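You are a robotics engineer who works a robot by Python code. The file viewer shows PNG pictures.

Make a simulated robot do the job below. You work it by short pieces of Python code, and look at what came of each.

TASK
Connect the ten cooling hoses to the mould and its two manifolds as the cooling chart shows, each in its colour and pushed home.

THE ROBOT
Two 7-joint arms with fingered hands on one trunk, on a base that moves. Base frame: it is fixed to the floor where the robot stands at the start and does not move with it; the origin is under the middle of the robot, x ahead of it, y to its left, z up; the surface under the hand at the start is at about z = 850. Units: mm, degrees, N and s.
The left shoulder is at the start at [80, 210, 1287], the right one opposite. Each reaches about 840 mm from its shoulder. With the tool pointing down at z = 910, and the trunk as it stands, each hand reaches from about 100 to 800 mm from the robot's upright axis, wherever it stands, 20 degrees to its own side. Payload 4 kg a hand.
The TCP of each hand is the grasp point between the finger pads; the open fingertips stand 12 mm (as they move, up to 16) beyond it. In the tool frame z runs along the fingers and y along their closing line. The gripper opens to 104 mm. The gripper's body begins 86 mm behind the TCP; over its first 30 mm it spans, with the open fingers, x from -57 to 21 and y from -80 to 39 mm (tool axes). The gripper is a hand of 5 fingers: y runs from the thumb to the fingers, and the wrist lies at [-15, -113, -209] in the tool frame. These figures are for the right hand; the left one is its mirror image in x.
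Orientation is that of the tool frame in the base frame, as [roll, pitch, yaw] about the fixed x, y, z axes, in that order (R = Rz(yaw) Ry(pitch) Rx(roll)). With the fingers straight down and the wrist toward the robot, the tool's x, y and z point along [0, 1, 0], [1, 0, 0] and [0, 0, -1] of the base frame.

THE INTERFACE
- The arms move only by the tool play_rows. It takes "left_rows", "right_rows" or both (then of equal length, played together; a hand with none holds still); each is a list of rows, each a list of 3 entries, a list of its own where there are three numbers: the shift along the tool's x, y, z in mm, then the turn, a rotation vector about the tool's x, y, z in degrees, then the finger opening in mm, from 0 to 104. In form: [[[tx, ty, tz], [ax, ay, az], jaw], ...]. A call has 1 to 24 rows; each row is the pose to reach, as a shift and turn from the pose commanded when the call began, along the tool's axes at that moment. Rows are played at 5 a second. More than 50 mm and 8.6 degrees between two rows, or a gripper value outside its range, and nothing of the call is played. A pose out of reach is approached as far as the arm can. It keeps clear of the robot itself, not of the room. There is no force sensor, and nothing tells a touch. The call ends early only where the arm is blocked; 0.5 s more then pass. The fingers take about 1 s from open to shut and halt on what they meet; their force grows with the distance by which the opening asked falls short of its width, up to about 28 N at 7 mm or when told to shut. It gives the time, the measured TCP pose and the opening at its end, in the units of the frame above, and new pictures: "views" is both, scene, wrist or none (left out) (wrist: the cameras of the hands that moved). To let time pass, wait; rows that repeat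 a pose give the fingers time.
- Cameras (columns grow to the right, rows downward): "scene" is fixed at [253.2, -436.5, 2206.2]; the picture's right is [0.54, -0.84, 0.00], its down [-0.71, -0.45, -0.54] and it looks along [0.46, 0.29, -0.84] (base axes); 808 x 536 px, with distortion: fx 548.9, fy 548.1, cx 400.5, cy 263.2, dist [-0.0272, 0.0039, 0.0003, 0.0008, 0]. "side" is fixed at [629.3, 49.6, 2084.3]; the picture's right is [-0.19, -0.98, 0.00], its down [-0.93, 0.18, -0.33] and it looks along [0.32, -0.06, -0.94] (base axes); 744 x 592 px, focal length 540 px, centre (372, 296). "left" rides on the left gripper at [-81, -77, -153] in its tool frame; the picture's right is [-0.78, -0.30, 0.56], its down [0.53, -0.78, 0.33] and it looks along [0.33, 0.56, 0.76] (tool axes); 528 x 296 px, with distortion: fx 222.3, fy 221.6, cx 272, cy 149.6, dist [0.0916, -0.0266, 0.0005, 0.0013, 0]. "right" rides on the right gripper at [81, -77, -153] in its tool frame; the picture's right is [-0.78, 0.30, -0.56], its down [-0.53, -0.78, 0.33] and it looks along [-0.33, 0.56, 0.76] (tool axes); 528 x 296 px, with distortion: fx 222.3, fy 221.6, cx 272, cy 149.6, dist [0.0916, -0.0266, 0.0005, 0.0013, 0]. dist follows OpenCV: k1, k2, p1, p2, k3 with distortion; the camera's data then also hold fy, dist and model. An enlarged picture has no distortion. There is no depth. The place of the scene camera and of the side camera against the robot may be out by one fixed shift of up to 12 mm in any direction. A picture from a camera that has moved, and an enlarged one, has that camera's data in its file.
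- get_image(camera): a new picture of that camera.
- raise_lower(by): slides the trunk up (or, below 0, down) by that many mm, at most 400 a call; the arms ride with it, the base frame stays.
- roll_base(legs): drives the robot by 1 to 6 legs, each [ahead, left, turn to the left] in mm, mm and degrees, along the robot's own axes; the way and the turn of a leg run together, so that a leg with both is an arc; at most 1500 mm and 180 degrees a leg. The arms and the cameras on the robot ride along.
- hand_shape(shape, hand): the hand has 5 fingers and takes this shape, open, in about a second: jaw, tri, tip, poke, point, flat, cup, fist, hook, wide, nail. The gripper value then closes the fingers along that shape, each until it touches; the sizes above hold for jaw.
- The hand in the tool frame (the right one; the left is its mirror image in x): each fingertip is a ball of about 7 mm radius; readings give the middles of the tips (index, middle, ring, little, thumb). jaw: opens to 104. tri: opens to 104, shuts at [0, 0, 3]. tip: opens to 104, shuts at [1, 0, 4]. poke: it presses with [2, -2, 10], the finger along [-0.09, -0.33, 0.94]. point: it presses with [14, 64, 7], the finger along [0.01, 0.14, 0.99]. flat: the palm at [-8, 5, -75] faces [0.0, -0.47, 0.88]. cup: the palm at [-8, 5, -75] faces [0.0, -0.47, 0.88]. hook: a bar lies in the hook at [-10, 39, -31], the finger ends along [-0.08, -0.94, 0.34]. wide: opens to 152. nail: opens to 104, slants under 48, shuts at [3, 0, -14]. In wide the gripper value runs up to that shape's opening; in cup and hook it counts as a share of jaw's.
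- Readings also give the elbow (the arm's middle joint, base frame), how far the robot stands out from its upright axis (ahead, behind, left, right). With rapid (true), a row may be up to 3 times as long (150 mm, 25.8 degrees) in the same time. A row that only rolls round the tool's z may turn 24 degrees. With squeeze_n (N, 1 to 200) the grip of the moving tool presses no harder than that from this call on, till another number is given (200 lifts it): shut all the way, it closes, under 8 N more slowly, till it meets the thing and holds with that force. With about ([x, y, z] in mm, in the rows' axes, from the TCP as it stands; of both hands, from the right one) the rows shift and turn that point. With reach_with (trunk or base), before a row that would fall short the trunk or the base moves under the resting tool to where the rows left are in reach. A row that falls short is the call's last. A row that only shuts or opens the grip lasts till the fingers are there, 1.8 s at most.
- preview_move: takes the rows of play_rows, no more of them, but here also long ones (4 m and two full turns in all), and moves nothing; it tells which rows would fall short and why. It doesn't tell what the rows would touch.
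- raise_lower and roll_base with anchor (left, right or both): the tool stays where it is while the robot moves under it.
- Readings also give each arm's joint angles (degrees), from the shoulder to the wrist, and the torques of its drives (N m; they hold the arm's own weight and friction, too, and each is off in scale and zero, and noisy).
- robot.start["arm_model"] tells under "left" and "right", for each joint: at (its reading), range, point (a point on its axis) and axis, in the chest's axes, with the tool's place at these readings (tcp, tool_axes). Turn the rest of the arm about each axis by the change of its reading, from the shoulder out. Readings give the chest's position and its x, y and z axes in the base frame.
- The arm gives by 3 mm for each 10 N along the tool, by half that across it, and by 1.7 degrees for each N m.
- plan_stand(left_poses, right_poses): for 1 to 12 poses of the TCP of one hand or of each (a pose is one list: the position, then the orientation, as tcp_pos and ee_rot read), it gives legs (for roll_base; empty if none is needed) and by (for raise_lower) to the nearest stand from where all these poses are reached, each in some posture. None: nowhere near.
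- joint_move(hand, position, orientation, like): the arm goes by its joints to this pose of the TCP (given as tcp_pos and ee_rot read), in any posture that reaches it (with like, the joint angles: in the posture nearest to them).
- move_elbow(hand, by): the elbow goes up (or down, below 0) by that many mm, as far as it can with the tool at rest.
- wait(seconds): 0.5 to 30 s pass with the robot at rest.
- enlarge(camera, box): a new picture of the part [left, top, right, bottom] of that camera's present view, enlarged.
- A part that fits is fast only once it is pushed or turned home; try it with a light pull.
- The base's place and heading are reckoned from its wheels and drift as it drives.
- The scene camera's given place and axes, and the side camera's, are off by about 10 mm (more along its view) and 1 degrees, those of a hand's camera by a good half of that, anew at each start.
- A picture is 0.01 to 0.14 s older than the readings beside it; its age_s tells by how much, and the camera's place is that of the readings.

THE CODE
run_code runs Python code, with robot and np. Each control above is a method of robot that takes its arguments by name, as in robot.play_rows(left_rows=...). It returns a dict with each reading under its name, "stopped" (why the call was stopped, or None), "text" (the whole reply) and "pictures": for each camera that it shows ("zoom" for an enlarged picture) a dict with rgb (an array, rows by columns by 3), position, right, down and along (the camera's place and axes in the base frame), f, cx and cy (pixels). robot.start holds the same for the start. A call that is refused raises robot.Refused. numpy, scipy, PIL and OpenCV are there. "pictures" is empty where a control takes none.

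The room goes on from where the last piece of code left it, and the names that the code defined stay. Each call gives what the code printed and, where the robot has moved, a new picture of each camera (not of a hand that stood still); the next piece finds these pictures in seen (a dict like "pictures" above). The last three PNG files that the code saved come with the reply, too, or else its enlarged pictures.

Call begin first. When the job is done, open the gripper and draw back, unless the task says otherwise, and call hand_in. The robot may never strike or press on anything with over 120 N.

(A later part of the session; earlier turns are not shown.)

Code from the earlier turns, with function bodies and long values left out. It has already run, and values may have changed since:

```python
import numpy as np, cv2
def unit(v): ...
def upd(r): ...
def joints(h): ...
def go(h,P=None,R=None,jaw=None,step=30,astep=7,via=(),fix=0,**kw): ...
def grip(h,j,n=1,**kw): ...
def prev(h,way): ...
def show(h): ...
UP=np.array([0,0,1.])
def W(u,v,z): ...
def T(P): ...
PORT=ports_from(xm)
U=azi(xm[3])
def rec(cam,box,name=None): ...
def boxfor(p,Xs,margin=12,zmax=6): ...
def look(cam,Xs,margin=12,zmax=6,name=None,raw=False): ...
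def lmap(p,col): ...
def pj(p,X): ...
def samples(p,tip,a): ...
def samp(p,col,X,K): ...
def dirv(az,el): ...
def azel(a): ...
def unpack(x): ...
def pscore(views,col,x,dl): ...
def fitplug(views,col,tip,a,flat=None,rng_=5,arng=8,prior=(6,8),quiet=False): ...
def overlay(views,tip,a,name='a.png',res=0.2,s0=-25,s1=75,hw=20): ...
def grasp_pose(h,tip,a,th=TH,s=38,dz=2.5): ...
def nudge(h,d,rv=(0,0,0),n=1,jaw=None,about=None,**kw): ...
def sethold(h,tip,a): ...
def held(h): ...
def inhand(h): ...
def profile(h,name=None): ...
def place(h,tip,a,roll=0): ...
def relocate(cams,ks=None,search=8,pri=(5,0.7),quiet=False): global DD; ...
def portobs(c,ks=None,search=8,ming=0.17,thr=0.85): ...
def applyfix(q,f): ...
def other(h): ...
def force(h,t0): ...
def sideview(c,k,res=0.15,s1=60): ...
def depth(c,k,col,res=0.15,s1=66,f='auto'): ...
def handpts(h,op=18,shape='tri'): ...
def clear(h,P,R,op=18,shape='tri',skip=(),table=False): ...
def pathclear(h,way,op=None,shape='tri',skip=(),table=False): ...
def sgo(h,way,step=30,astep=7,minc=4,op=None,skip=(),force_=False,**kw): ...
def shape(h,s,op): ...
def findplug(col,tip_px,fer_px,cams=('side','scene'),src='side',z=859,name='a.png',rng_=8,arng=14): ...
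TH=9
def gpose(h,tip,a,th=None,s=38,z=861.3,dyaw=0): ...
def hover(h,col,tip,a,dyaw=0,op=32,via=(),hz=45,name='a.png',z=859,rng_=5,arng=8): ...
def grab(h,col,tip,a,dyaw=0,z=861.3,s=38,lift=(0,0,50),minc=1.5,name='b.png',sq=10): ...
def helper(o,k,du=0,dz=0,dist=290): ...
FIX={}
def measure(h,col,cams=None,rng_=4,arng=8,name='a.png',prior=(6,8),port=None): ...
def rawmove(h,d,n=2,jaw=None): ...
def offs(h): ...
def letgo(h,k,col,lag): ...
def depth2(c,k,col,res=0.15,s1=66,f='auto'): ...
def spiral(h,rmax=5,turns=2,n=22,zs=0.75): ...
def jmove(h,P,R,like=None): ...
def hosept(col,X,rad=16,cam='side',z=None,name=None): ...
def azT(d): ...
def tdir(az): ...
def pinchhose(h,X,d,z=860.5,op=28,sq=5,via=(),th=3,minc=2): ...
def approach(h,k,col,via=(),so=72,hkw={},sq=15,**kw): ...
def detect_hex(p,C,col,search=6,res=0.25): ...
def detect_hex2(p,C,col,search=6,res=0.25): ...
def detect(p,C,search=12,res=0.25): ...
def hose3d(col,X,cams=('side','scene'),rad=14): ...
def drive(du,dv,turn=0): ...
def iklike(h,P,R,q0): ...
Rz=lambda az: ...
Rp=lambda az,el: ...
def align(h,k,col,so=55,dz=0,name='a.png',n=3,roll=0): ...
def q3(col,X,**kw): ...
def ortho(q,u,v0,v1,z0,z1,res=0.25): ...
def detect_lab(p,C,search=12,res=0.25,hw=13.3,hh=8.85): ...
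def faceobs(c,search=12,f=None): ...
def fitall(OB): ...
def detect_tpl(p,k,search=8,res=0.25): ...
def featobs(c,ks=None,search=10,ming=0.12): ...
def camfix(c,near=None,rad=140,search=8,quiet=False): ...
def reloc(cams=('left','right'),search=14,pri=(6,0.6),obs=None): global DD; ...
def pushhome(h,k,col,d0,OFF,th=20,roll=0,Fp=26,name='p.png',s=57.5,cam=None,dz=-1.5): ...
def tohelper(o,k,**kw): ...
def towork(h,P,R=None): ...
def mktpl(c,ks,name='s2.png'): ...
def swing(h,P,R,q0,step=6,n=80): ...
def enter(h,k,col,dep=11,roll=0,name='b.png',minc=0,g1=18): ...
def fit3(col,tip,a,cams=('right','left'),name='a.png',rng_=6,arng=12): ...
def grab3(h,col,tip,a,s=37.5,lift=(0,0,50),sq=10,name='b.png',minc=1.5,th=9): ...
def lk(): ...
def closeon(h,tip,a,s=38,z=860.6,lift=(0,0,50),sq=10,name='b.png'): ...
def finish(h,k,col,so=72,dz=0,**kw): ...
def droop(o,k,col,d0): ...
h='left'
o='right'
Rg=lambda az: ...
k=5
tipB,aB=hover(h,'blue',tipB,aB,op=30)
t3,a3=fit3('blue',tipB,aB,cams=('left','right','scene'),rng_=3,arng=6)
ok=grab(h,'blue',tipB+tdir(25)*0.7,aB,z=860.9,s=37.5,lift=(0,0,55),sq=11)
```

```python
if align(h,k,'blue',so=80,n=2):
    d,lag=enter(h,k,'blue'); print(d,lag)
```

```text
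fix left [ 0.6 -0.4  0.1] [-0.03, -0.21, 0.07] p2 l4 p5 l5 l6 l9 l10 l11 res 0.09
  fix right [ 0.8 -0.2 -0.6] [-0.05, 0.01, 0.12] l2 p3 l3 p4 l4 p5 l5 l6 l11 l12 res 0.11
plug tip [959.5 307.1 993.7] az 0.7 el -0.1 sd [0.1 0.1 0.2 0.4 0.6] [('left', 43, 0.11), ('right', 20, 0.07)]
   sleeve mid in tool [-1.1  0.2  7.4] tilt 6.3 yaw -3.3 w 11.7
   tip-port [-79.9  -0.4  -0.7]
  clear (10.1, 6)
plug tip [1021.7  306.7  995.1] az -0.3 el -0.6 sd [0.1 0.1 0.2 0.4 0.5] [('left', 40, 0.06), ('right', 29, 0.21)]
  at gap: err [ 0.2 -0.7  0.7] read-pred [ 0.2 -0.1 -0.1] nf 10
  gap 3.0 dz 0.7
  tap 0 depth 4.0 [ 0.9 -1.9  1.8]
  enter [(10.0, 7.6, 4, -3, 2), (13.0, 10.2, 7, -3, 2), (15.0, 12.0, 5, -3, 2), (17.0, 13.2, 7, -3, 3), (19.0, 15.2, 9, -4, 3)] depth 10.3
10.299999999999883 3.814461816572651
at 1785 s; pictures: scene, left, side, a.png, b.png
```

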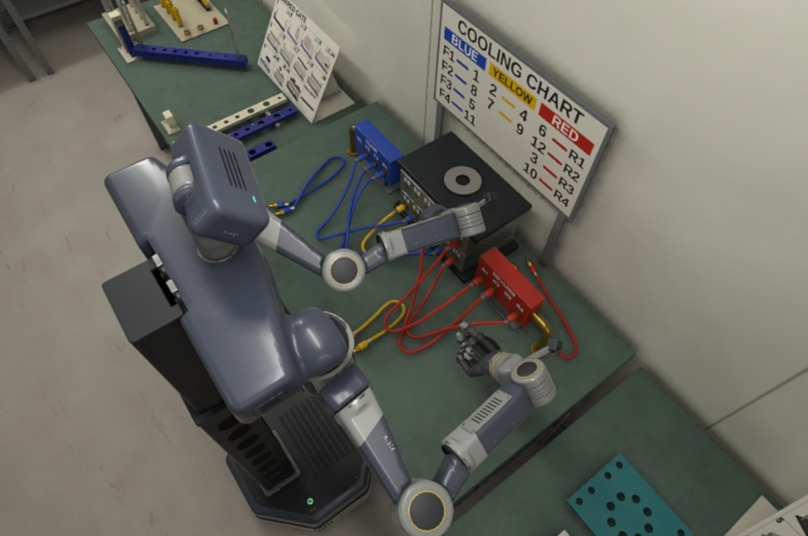

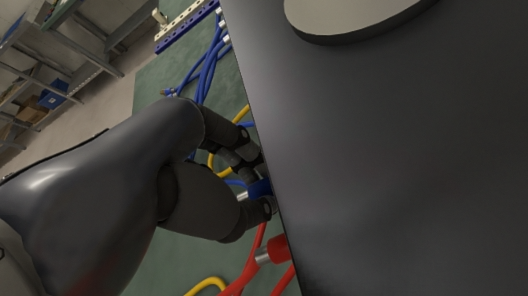

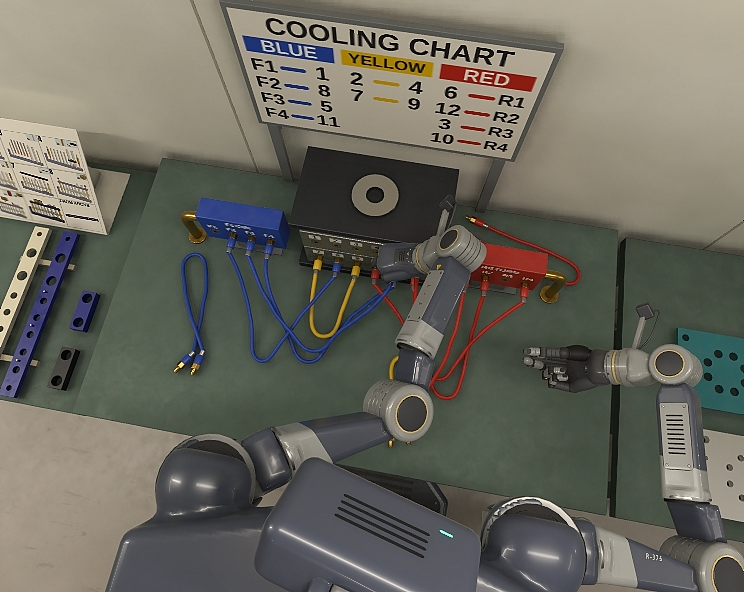

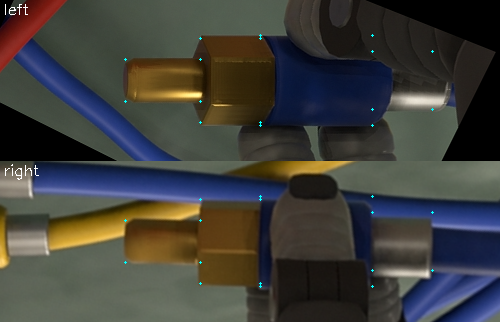

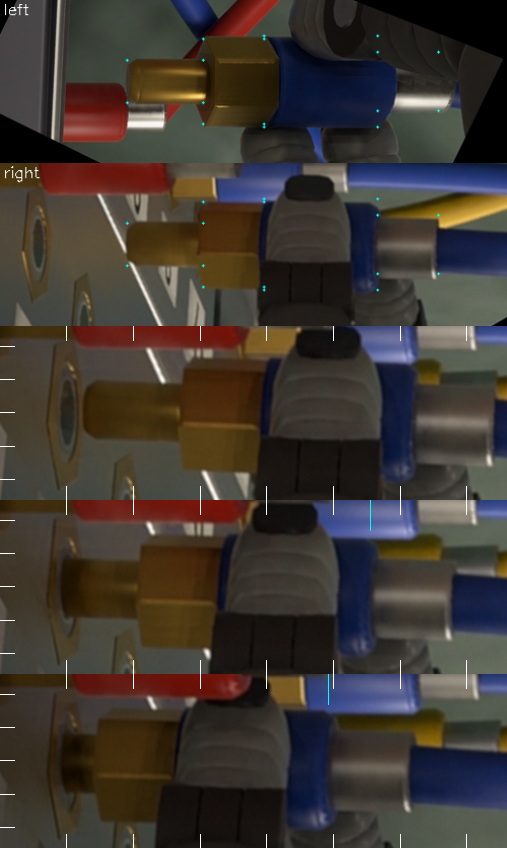

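```python
OFF=offs(h); d=letgo(h,k,'blue',lag)
if d>6: pushhome(h,k,'blue',d,OFF)
```

```text
released depth 10.1
  droop -0.4
  pinch err [-0.3 -1.9 -1.5] w 7.6 [[-0.2, 10.1, 3.3], [-0.1, -11.4, 2.5]] [0.1 0.2 0.1]
     ('push', [18.6, 0.3, 0.0], [4.8, -1.4, -0.4], [29.0, -3.0, 2.0], 9.3)
     ('wig', 9.8, [20.0, 0.0, 1.0])
     ('push', [22.2, 0.3, 0.0], [10.0, -3.9, 1.0], [27.0, 1.0, 1.0], 15.0)
   [[-0.2, 10.1, 3.3], [3.6, -7.9, 1.9]]
  DEPTH 5 15.5 15.0
at 1810 s; pictures: scene, left, side, p.png
```

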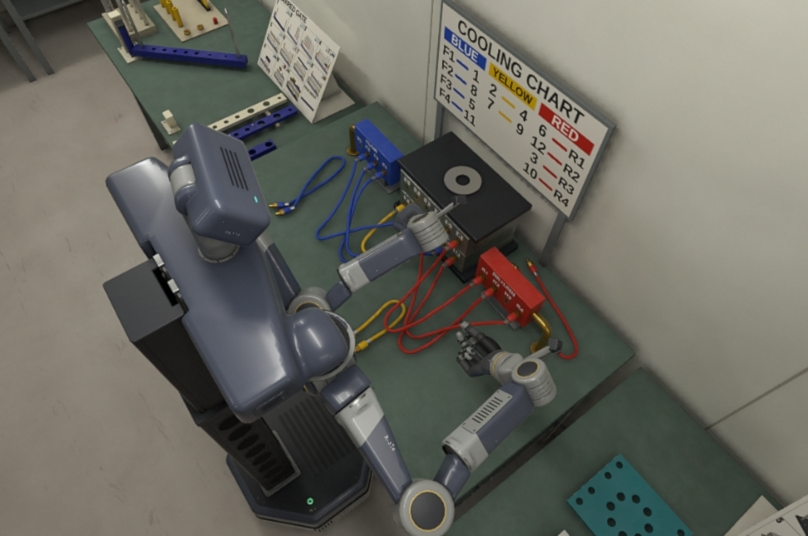

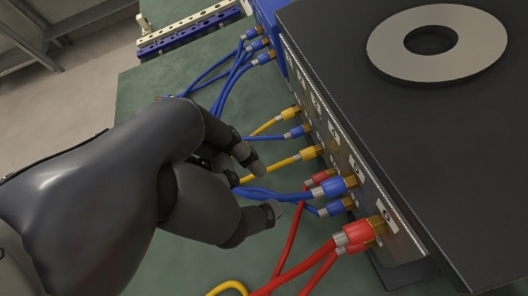

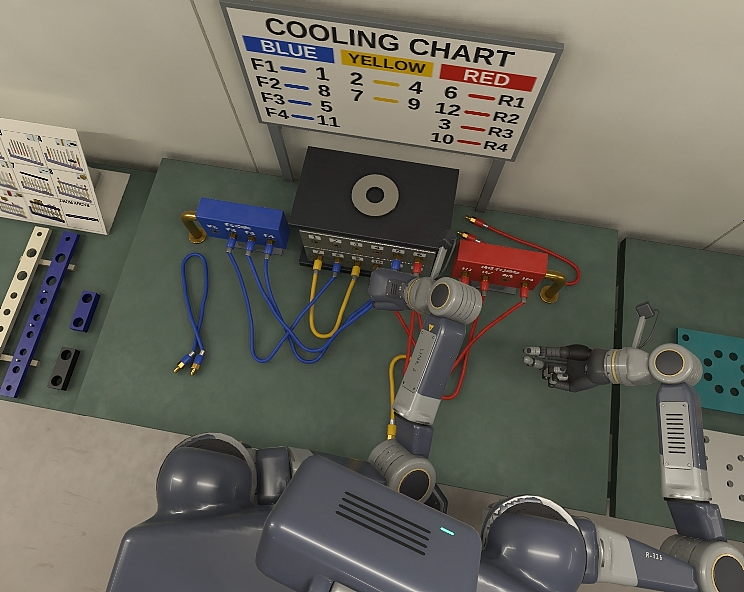

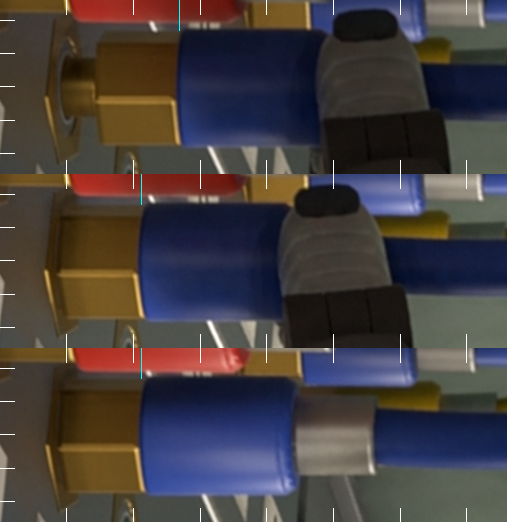

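```python
sgo(h,[(W(880,330,1090),None)]); shape(h,'tri',26)
sgo(h,[(W(830,480,1040),Rz(-60))]); upd(robot.move_elbow(hand=h,by=-200))
sgo(o,[(W(830,-20,1130),None)])
drive(-80,290)
sgo(h,[(W(780,800,990),Rz(-120)),(W(800,860,980),Rz(-175))]); show(h)
reloc()
rec('side',[155,325,225,381],'s2.png'); rec('side',[130,240,290,385],'s1.png')
```

```text
base [365.9 570.4   0. ] -19.3
left [1058.2  511.8  980.4] [-179.9    8.8  -14.1] w 24.6 q [  50.9   43.7  -39.9   75.8   68.8 -115.3  -75.5] elb [840.8, 680.4, 1067.3]
DD [  3.5 -19.6] -2.08 n 28 res med 0.07 max 0.41
at 1827 s; pictures: scene, right, left, side, s2.png, s1.png
```

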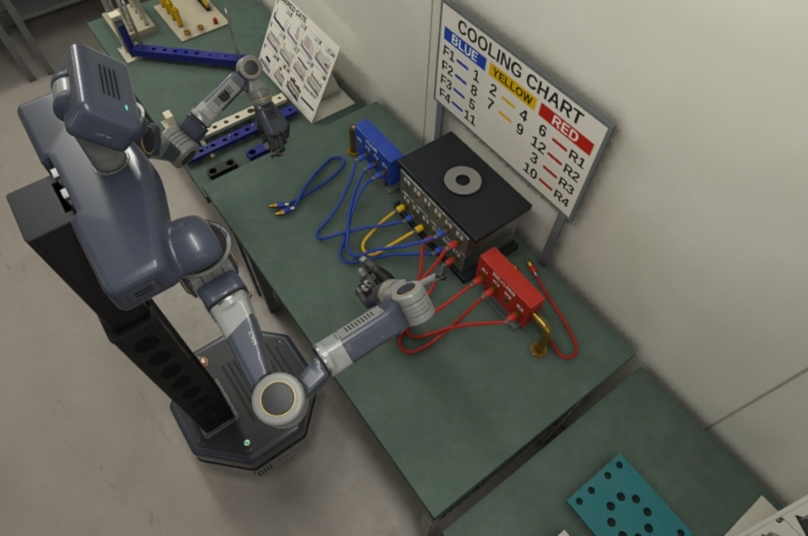

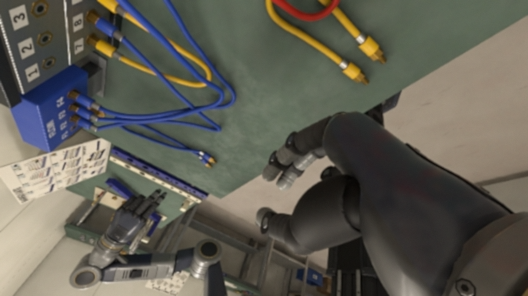

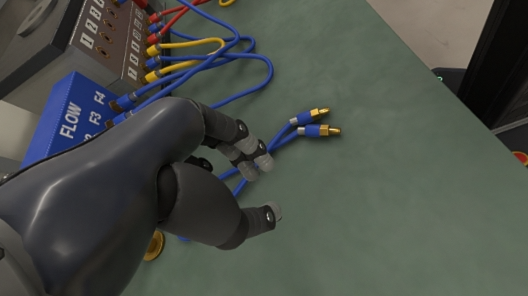

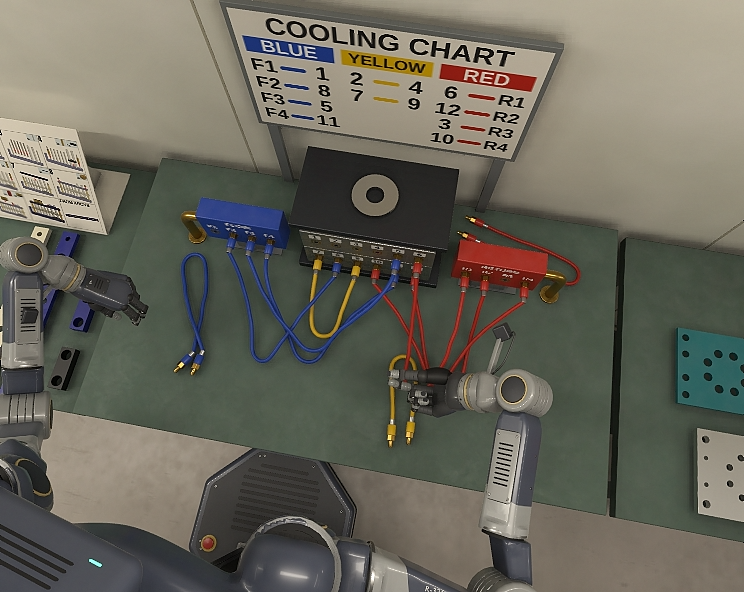

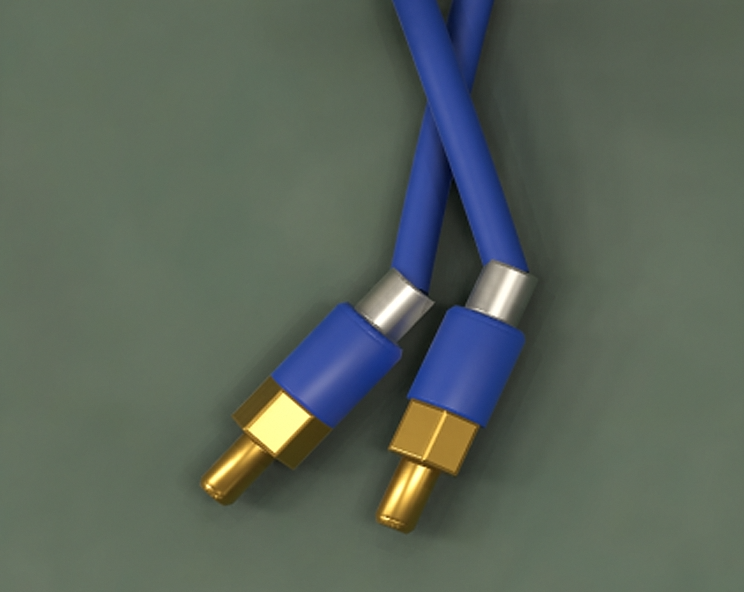

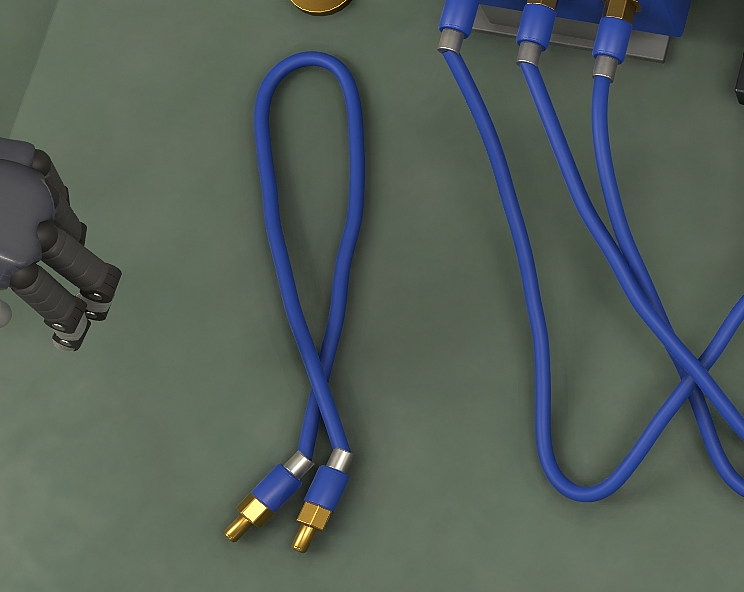

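```python
k=1
tipB,aB=findplug('blue',(192.3,375),(203,350.5),cams=('side','scene'),rng_=4,arng=6)
ty,ay=findplug('blue',(174.8,372),(194,352),cams=('side','scene'),rng_=4,arng=6,name='b.png')
sgo(h,[(W(740,860,1000),Rz(-175))]); sgo(o,[(W(760,280,1120),None)])
drive(82,-85)
sgo(o,[helper(o,k,dz=70,dist=290)])
reloc()
P,R=gpose(h,tipB,aB)
way=[(P+UP*45,R,None),(P+aB*28,R,None),(P,R,None),(W(765,700,960),Rz(-170),None),(W(800,620,1030),Rz(-125),None),(W(850,540,1020),Rz(-70),None),(W(900,500,1005),Rz(-10),None),(W(1010,491,998),Rz(0),None)]
print(prev(h,way)[:300])
```

```text
plug tip [720.5 728.1 859. ] az 169.9 el -1.5 sd [0.1 0.1 0.3 0.4 0.7] [('side', 59, 0.06), ('scene', 45, 0.1)]
plug tip [719.9 767.6 861.4] az 151.6 el 2.9 sd [0.1 0.1 0.2 0.5 0.9] [('side', 59, 0.09), ('scene', 49, 0.12)]
base [447.2 485.4   0. ] -19.2
DD [  3.1 -21.4] -2.27 n 28 res med 0.25 max 0.41
every row is in reach
left fingertips at the last pose, as now bent (base frame): [[1134.0, 128.0, 996.0], [1117.0, 134.0, 993.0], [1085.0, 116.0, 1049.0], [1073.0, 119.0, 1054.0], [1112.0, 92.0, 996.0]]
at 1833 s; pictures: scene, right, left, side, a.png, b.png
```

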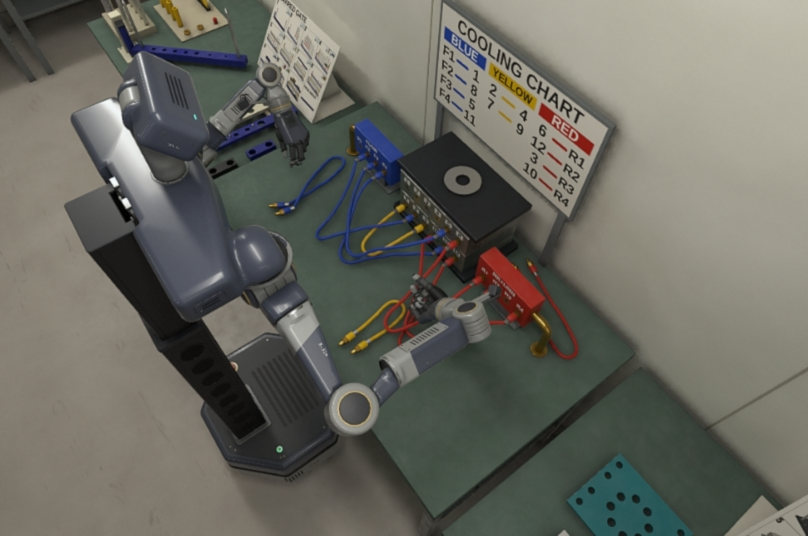

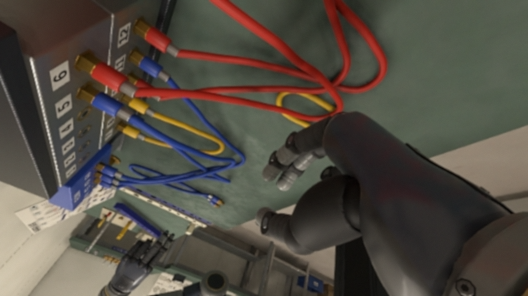

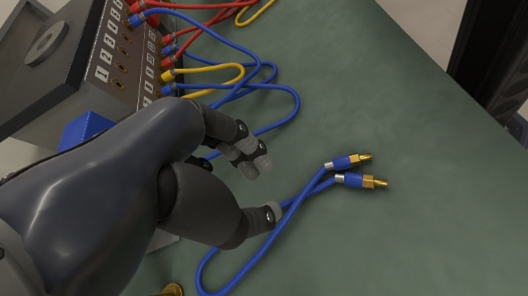

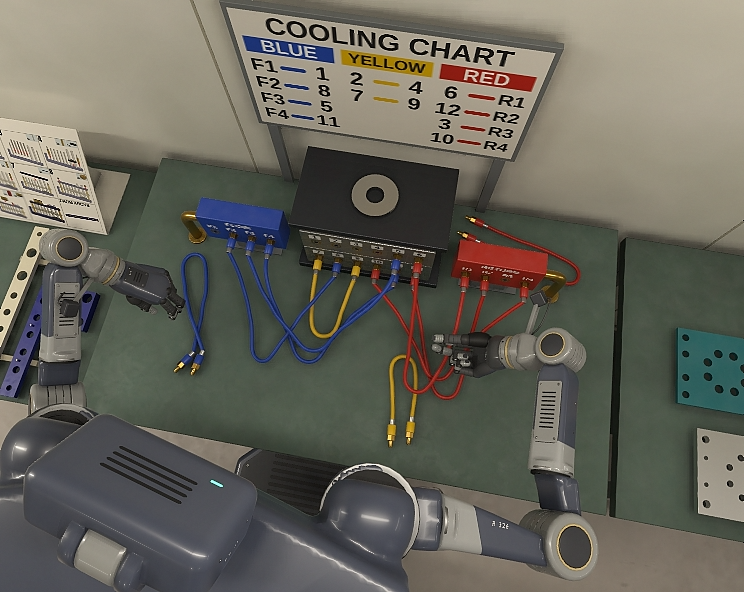

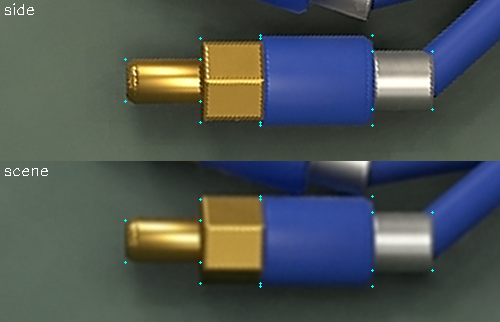

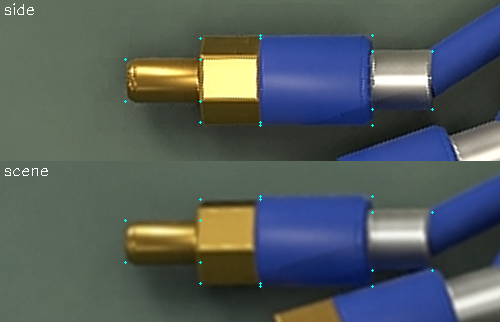

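```python
import inspect
import subprocess
print(subprocess.run("cat lib10.py lib9.py | head -230",shell=True,capture_output=True,text=True).stdout)
```

```text

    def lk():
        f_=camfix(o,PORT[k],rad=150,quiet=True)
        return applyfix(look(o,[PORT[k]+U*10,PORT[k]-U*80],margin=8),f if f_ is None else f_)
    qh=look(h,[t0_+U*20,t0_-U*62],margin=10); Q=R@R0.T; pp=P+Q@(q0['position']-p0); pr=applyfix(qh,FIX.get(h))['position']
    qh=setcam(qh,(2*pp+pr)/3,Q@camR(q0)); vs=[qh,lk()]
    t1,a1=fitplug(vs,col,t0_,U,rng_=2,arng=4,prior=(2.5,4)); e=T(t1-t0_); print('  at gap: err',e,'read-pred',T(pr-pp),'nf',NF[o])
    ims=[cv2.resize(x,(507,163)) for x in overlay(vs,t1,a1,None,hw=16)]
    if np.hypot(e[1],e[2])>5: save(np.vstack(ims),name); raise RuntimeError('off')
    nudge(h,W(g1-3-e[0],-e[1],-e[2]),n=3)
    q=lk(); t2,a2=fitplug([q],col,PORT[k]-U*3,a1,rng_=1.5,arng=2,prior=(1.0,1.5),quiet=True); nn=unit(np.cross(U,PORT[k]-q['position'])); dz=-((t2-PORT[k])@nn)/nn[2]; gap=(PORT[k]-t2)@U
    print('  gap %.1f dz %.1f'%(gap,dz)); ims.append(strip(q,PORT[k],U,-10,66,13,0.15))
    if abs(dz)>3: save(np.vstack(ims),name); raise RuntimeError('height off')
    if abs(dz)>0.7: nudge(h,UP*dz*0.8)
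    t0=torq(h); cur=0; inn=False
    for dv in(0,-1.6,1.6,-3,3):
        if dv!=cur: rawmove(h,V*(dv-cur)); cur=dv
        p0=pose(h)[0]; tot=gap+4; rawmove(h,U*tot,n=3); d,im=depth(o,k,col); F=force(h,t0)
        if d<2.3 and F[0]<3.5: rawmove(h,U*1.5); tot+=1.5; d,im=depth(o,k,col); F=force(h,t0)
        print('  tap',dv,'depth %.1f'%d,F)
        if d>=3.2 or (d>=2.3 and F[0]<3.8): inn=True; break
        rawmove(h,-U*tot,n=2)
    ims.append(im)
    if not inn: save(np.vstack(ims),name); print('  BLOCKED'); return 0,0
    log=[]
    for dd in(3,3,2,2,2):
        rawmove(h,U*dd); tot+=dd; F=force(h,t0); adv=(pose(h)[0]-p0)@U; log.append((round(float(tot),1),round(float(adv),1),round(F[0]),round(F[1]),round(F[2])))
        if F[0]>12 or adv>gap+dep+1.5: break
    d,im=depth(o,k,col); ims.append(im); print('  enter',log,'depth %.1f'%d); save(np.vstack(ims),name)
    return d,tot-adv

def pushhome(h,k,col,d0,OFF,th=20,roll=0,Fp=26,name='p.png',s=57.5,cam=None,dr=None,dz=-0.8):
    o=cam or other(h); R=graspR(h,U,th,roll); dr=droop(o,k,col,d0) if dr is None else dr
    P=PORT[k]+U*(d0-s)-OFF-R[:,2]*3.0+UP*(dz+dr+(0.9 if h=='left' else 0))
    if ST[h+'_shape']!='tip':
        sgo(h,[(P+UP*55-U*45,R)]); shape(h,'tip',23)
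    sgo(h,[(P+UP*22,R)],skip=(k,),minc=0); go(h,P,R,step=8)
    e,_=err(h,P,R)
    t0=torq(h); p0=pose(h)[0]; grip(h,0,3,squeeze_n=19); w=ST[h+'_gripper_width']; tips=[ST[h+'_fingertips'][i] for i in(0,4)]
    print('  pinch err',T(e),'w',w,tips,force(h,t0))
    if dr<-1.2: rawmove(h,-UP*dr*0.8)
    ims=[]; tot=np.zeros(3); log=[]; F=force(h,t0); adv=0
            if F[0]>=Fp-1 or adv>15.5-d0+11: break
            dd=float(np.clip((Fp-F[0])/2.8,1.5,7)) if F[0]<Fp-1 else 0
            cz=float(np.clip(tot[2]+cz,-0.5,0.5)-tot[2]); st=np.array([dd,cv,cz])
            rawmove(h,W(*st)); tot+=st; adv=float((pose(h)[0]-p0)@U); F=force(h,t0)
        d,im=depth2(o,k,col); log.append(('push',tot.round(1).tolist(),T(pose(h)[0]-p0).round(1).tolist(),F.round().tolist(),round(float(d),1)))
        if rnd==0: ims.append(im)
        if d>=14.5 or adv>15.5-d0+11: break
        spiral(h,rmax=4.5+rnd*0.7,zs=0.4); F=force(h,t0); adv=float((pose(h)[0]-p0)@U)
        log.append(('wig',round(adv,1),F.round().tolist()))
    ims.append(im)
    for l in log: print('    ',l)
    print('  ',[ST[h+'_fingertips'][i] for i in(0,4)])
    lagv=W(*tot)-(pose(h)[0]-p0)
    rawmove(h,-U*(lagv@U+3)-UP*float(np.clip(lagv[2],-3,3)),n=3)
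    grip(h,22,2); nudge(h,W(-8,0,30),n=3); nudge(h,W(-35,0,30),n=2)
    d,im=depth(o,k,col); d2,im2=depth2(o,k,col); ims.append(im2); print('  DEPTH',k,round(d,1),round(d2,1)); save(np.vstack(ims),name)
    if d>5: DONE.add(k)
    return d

at 1833 s; pictures: none, as the robot has not moved
```

```python
from PIL import Image
for c,n in (('side','a.png'),('scene','b.png'),('left','c.png')):
    r=robot.get_image(camera=c); im=r['pictures'][c]['rgb']; Image.fromarray(np.asarray(im).astype('uint8')).resize((im.shape[1]*2,im.shape[0]*2),Image.LANCZOS).save(n)
show('left'); show('right')
```

```text
left [1047.6  424.3  999.2] [179.8   9.1 -14.2] w 24.6 q [  67.4   43.6  -54.1   90.    79.8 -115.7  -68.8] elb [848.0, 617.8, 1068.7]
right [ 862.5 -124.9 1054.3] [-95.   -0.1 -18.9] w 21.6 q [ 85.   71.  -90.8  83.1 119.2 -88.9  86.6] elb [501.6, -206.8, 1196.7]
at 1833 s; pictures: a.png, b.png, c.png
```

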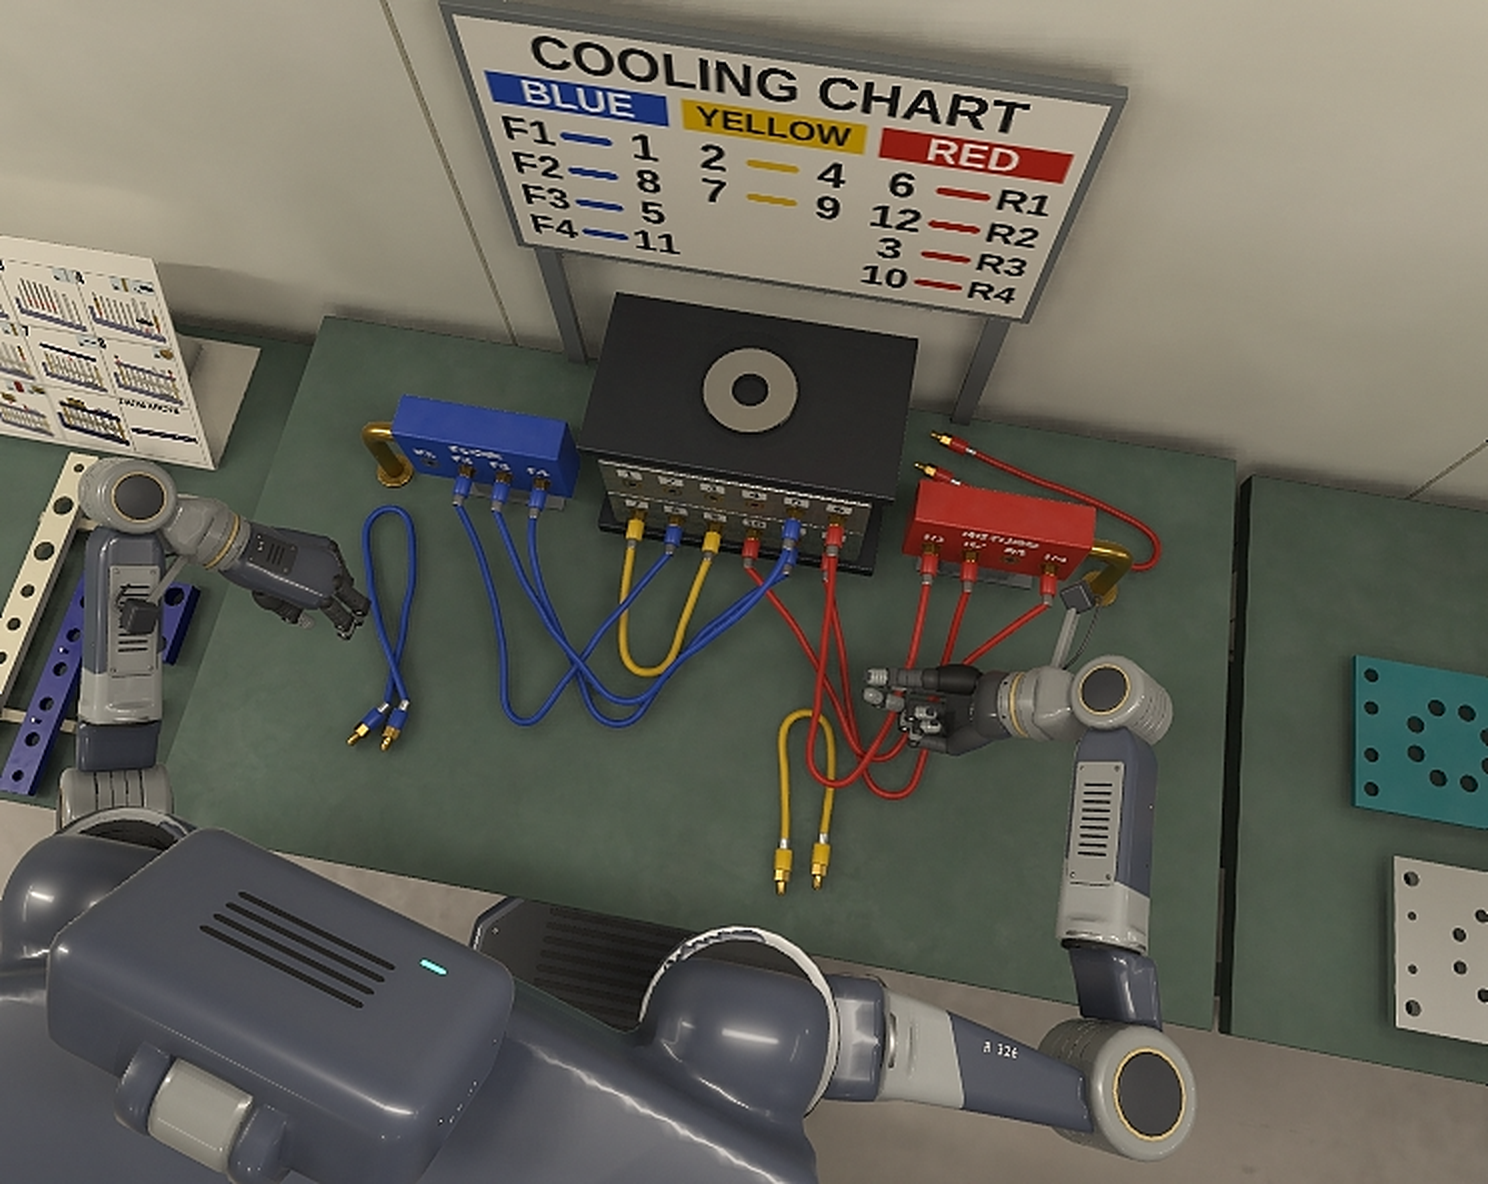

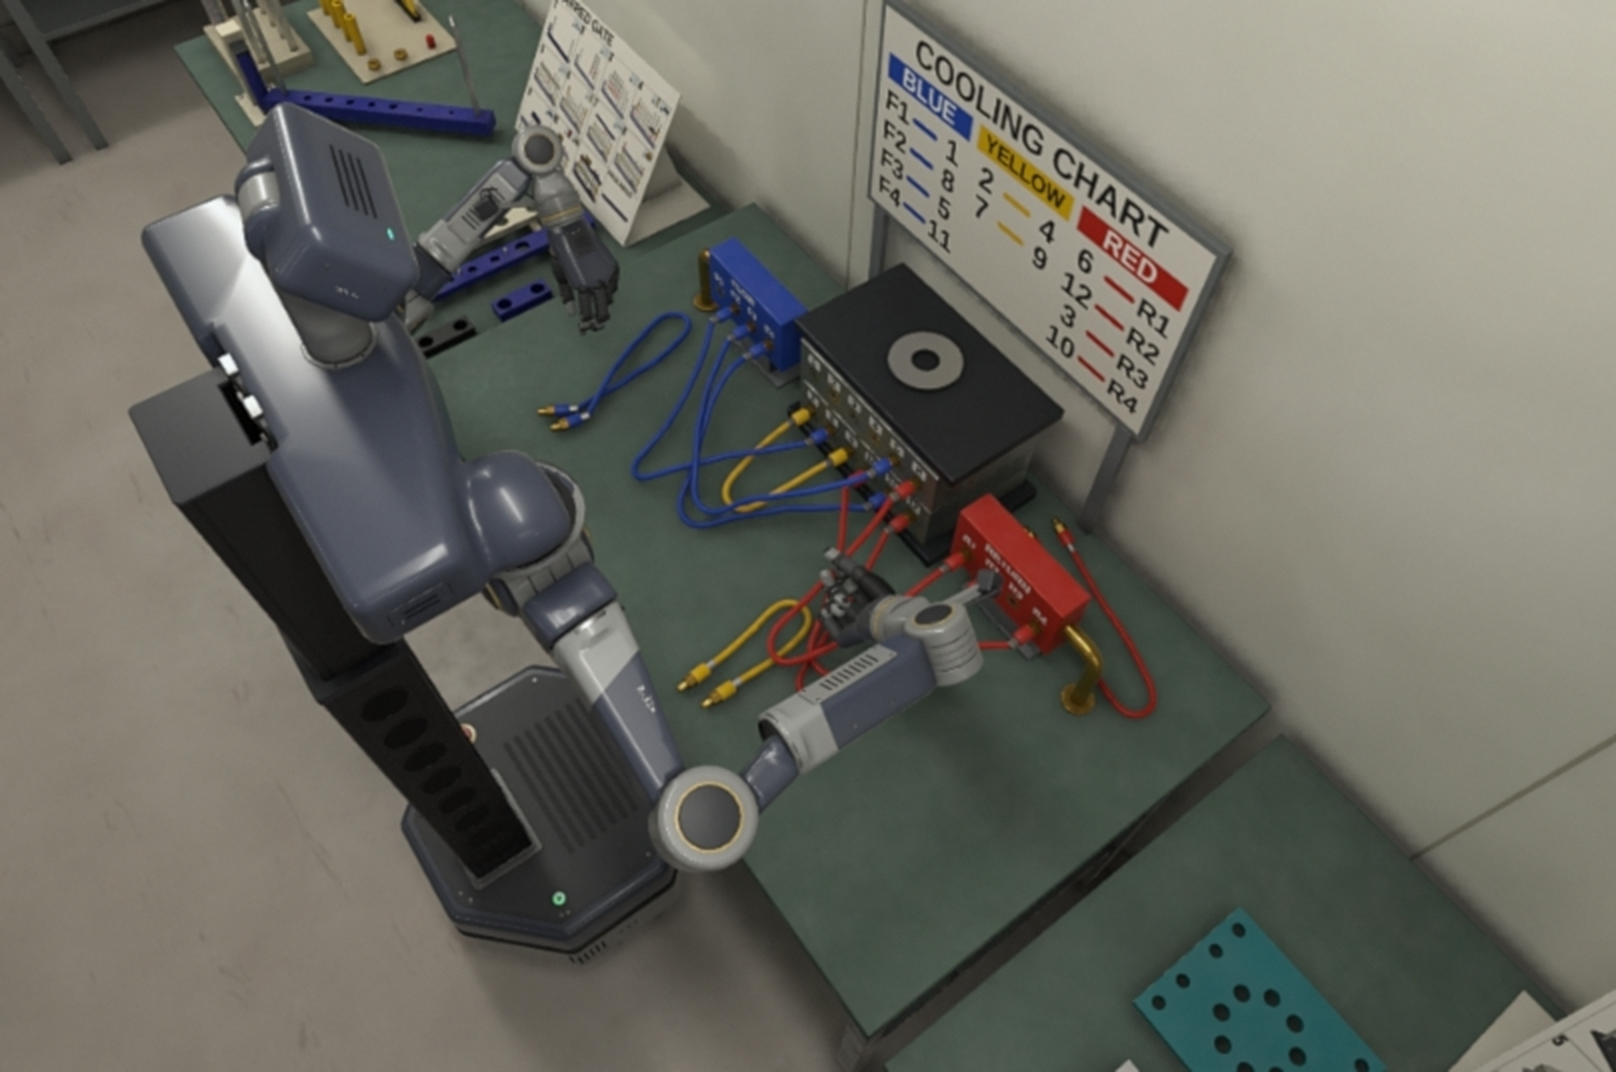

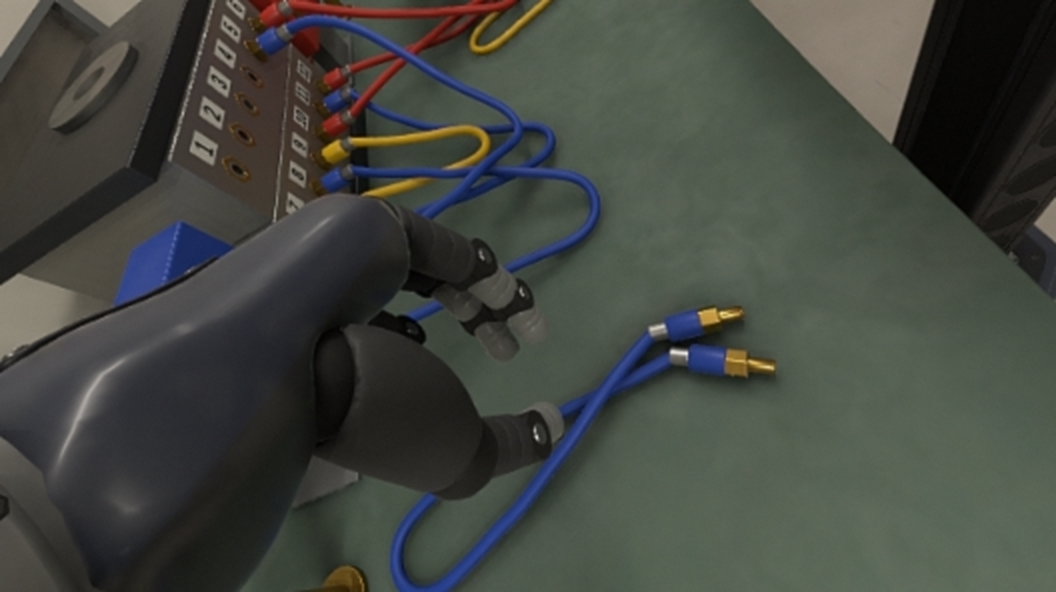

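```python
h='left'; o='right'; k=1
print(T(tipB),azT(aB),T(ty),azT(ay),TH)
tipB,aB=hover(h,'blue',tipB,aB,op=25)
print(T(tipB),azT(aB)); show(h)
rec('left',[150,60,420,250],'b.png')
```

```text
[720.5 728.1 859. ] 169.88679485309683 [719.9 767.6 861.4] 151.64050900844813 9
plug tip [720.3 728.1 859. ] az 170.6 el 0.1 sd [0.1 0.1 0.1 0.3 0.3] [('left', 53, 0.12)]
[720.3 728.1 859. ] 170.63825820990263
left [968.3 397.7 906.2] [-179.9    9.1  -28.8] w 24.6 q [ 83.1  44.2 -91.7  96.2  82.  -98.1 -80.3] elb [805.2, 657.8, 1080.0]
at 1835 s; pictures: scene, left, side, a.png, b.png
```

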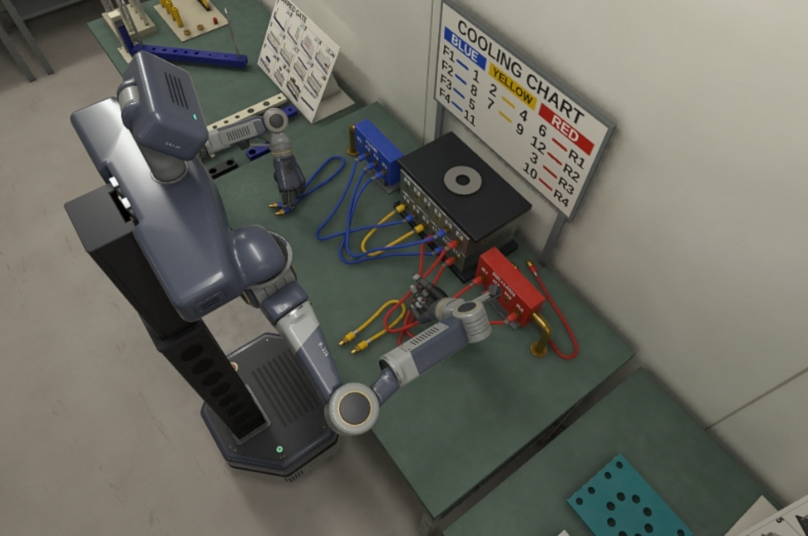

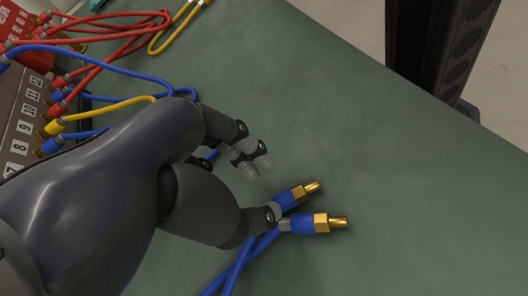

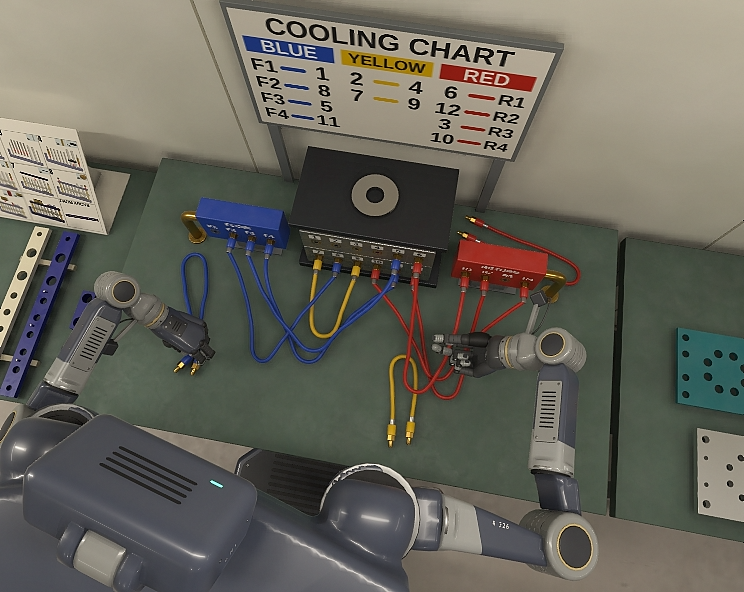

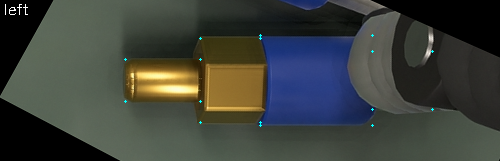

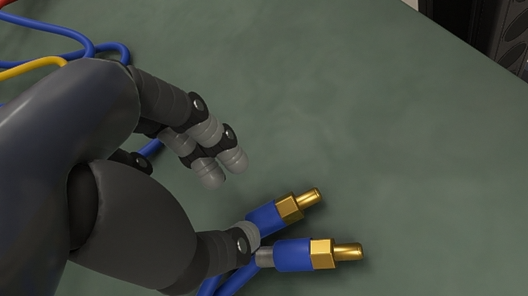

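```python
P,R=gpose(h,tipB,aB,z=863.0,s=10)
sgo(h,[(P+UP*25,R,25)],minc=1); go(h,P,R,step=5)
rec('left',[190,90,400,230],'a.png')
P2,R2=gpose(h,tipB,aB,z=862.5,s=38); go(h,P2,R2,step=3)
rec('left',[190,90,400,230],'b.png'); show(h)
```

```text
left [968.8 397.4 863. ] [-180.     9.3  -28.2] w 25.1 q [ 83.9  41.4 -95.5  90.4  78.5 -93.9 -85.4] elb [797.5, 650.2, 1068.0]
at 1840 s; pictures: scene, left, side, a.png, b.png
```

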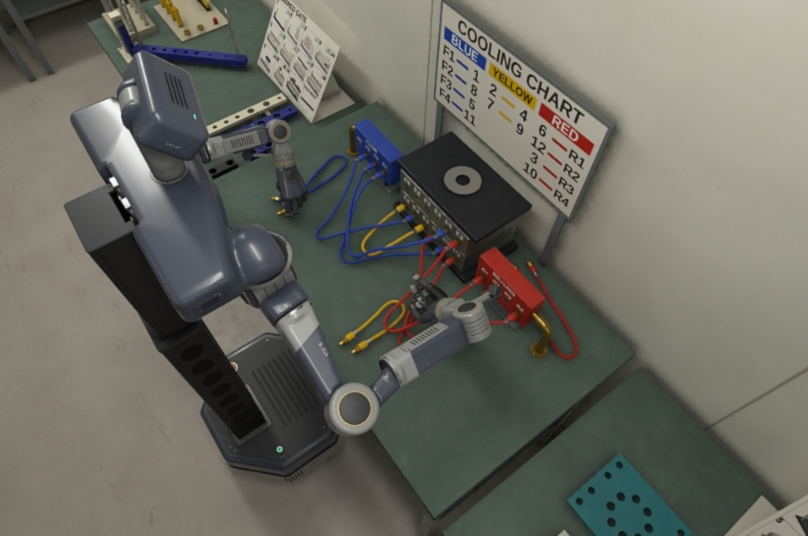

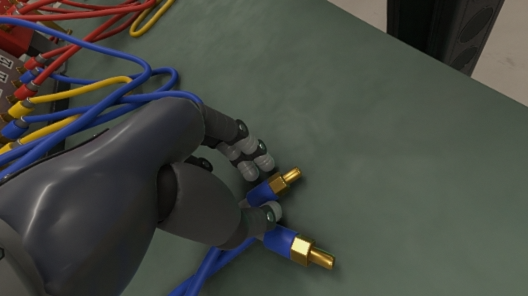

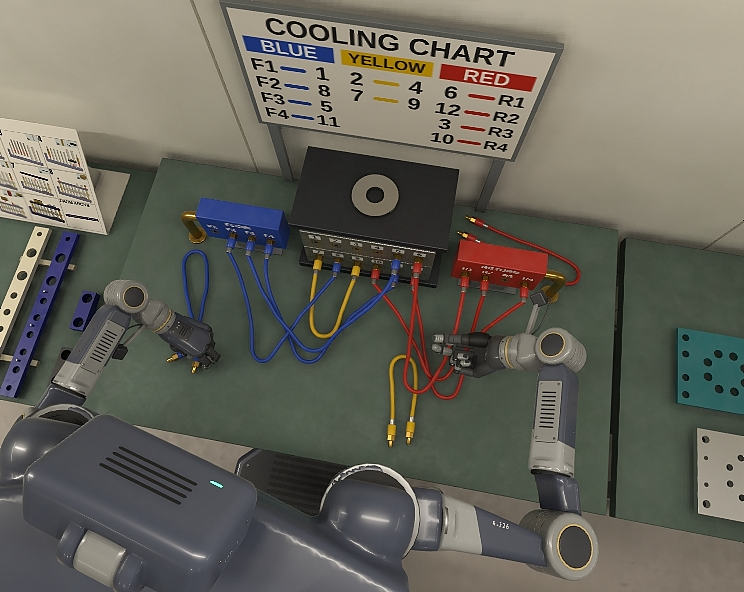

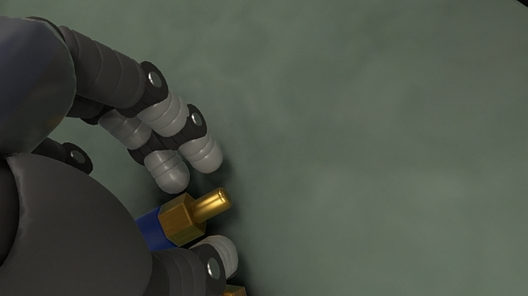

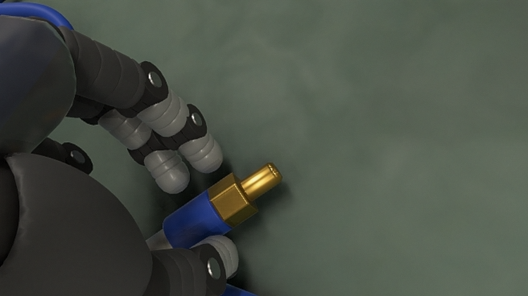

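```python
vs=[look('left',[tipB+aB*15,tipB-aB*70],margin=8)]
t,a=fitplug(vs,'blue',tipB,aB,flat=859,rng_=5,arng=10); overlay(vs,t,a,'a.png',hw=16); a[2]=0; a=unit(a)
print(T(t),azT(a))
ok=closeon(h,t,a,s=37.5,sq=11); print(ok); show(h)
```

```text
plug tip [725. 727. 859.] az 178.4 el 0.0 sd [0.1 0.1 0.1 0.3 0.3] [('left', 46, 0.11)]
[725. 727. 859.] 178.40420033523674
  width 16.1 14.7 [[-8.8, 12.8, 4.0], [8.1, 13.6, 3.3], [-0.1, -14.9, 3.4]]
True
left [974.6 399.  912.7] [-179.9    8.7  -20.6] w 14.7 q [ 87.2  42.7 -90.8  97.8  80.9 -96.6 -75.8] elb [788.2, 658.5, 1074.1]
at 1844 s; pictures: scene, left, side, a.png, b.png
```

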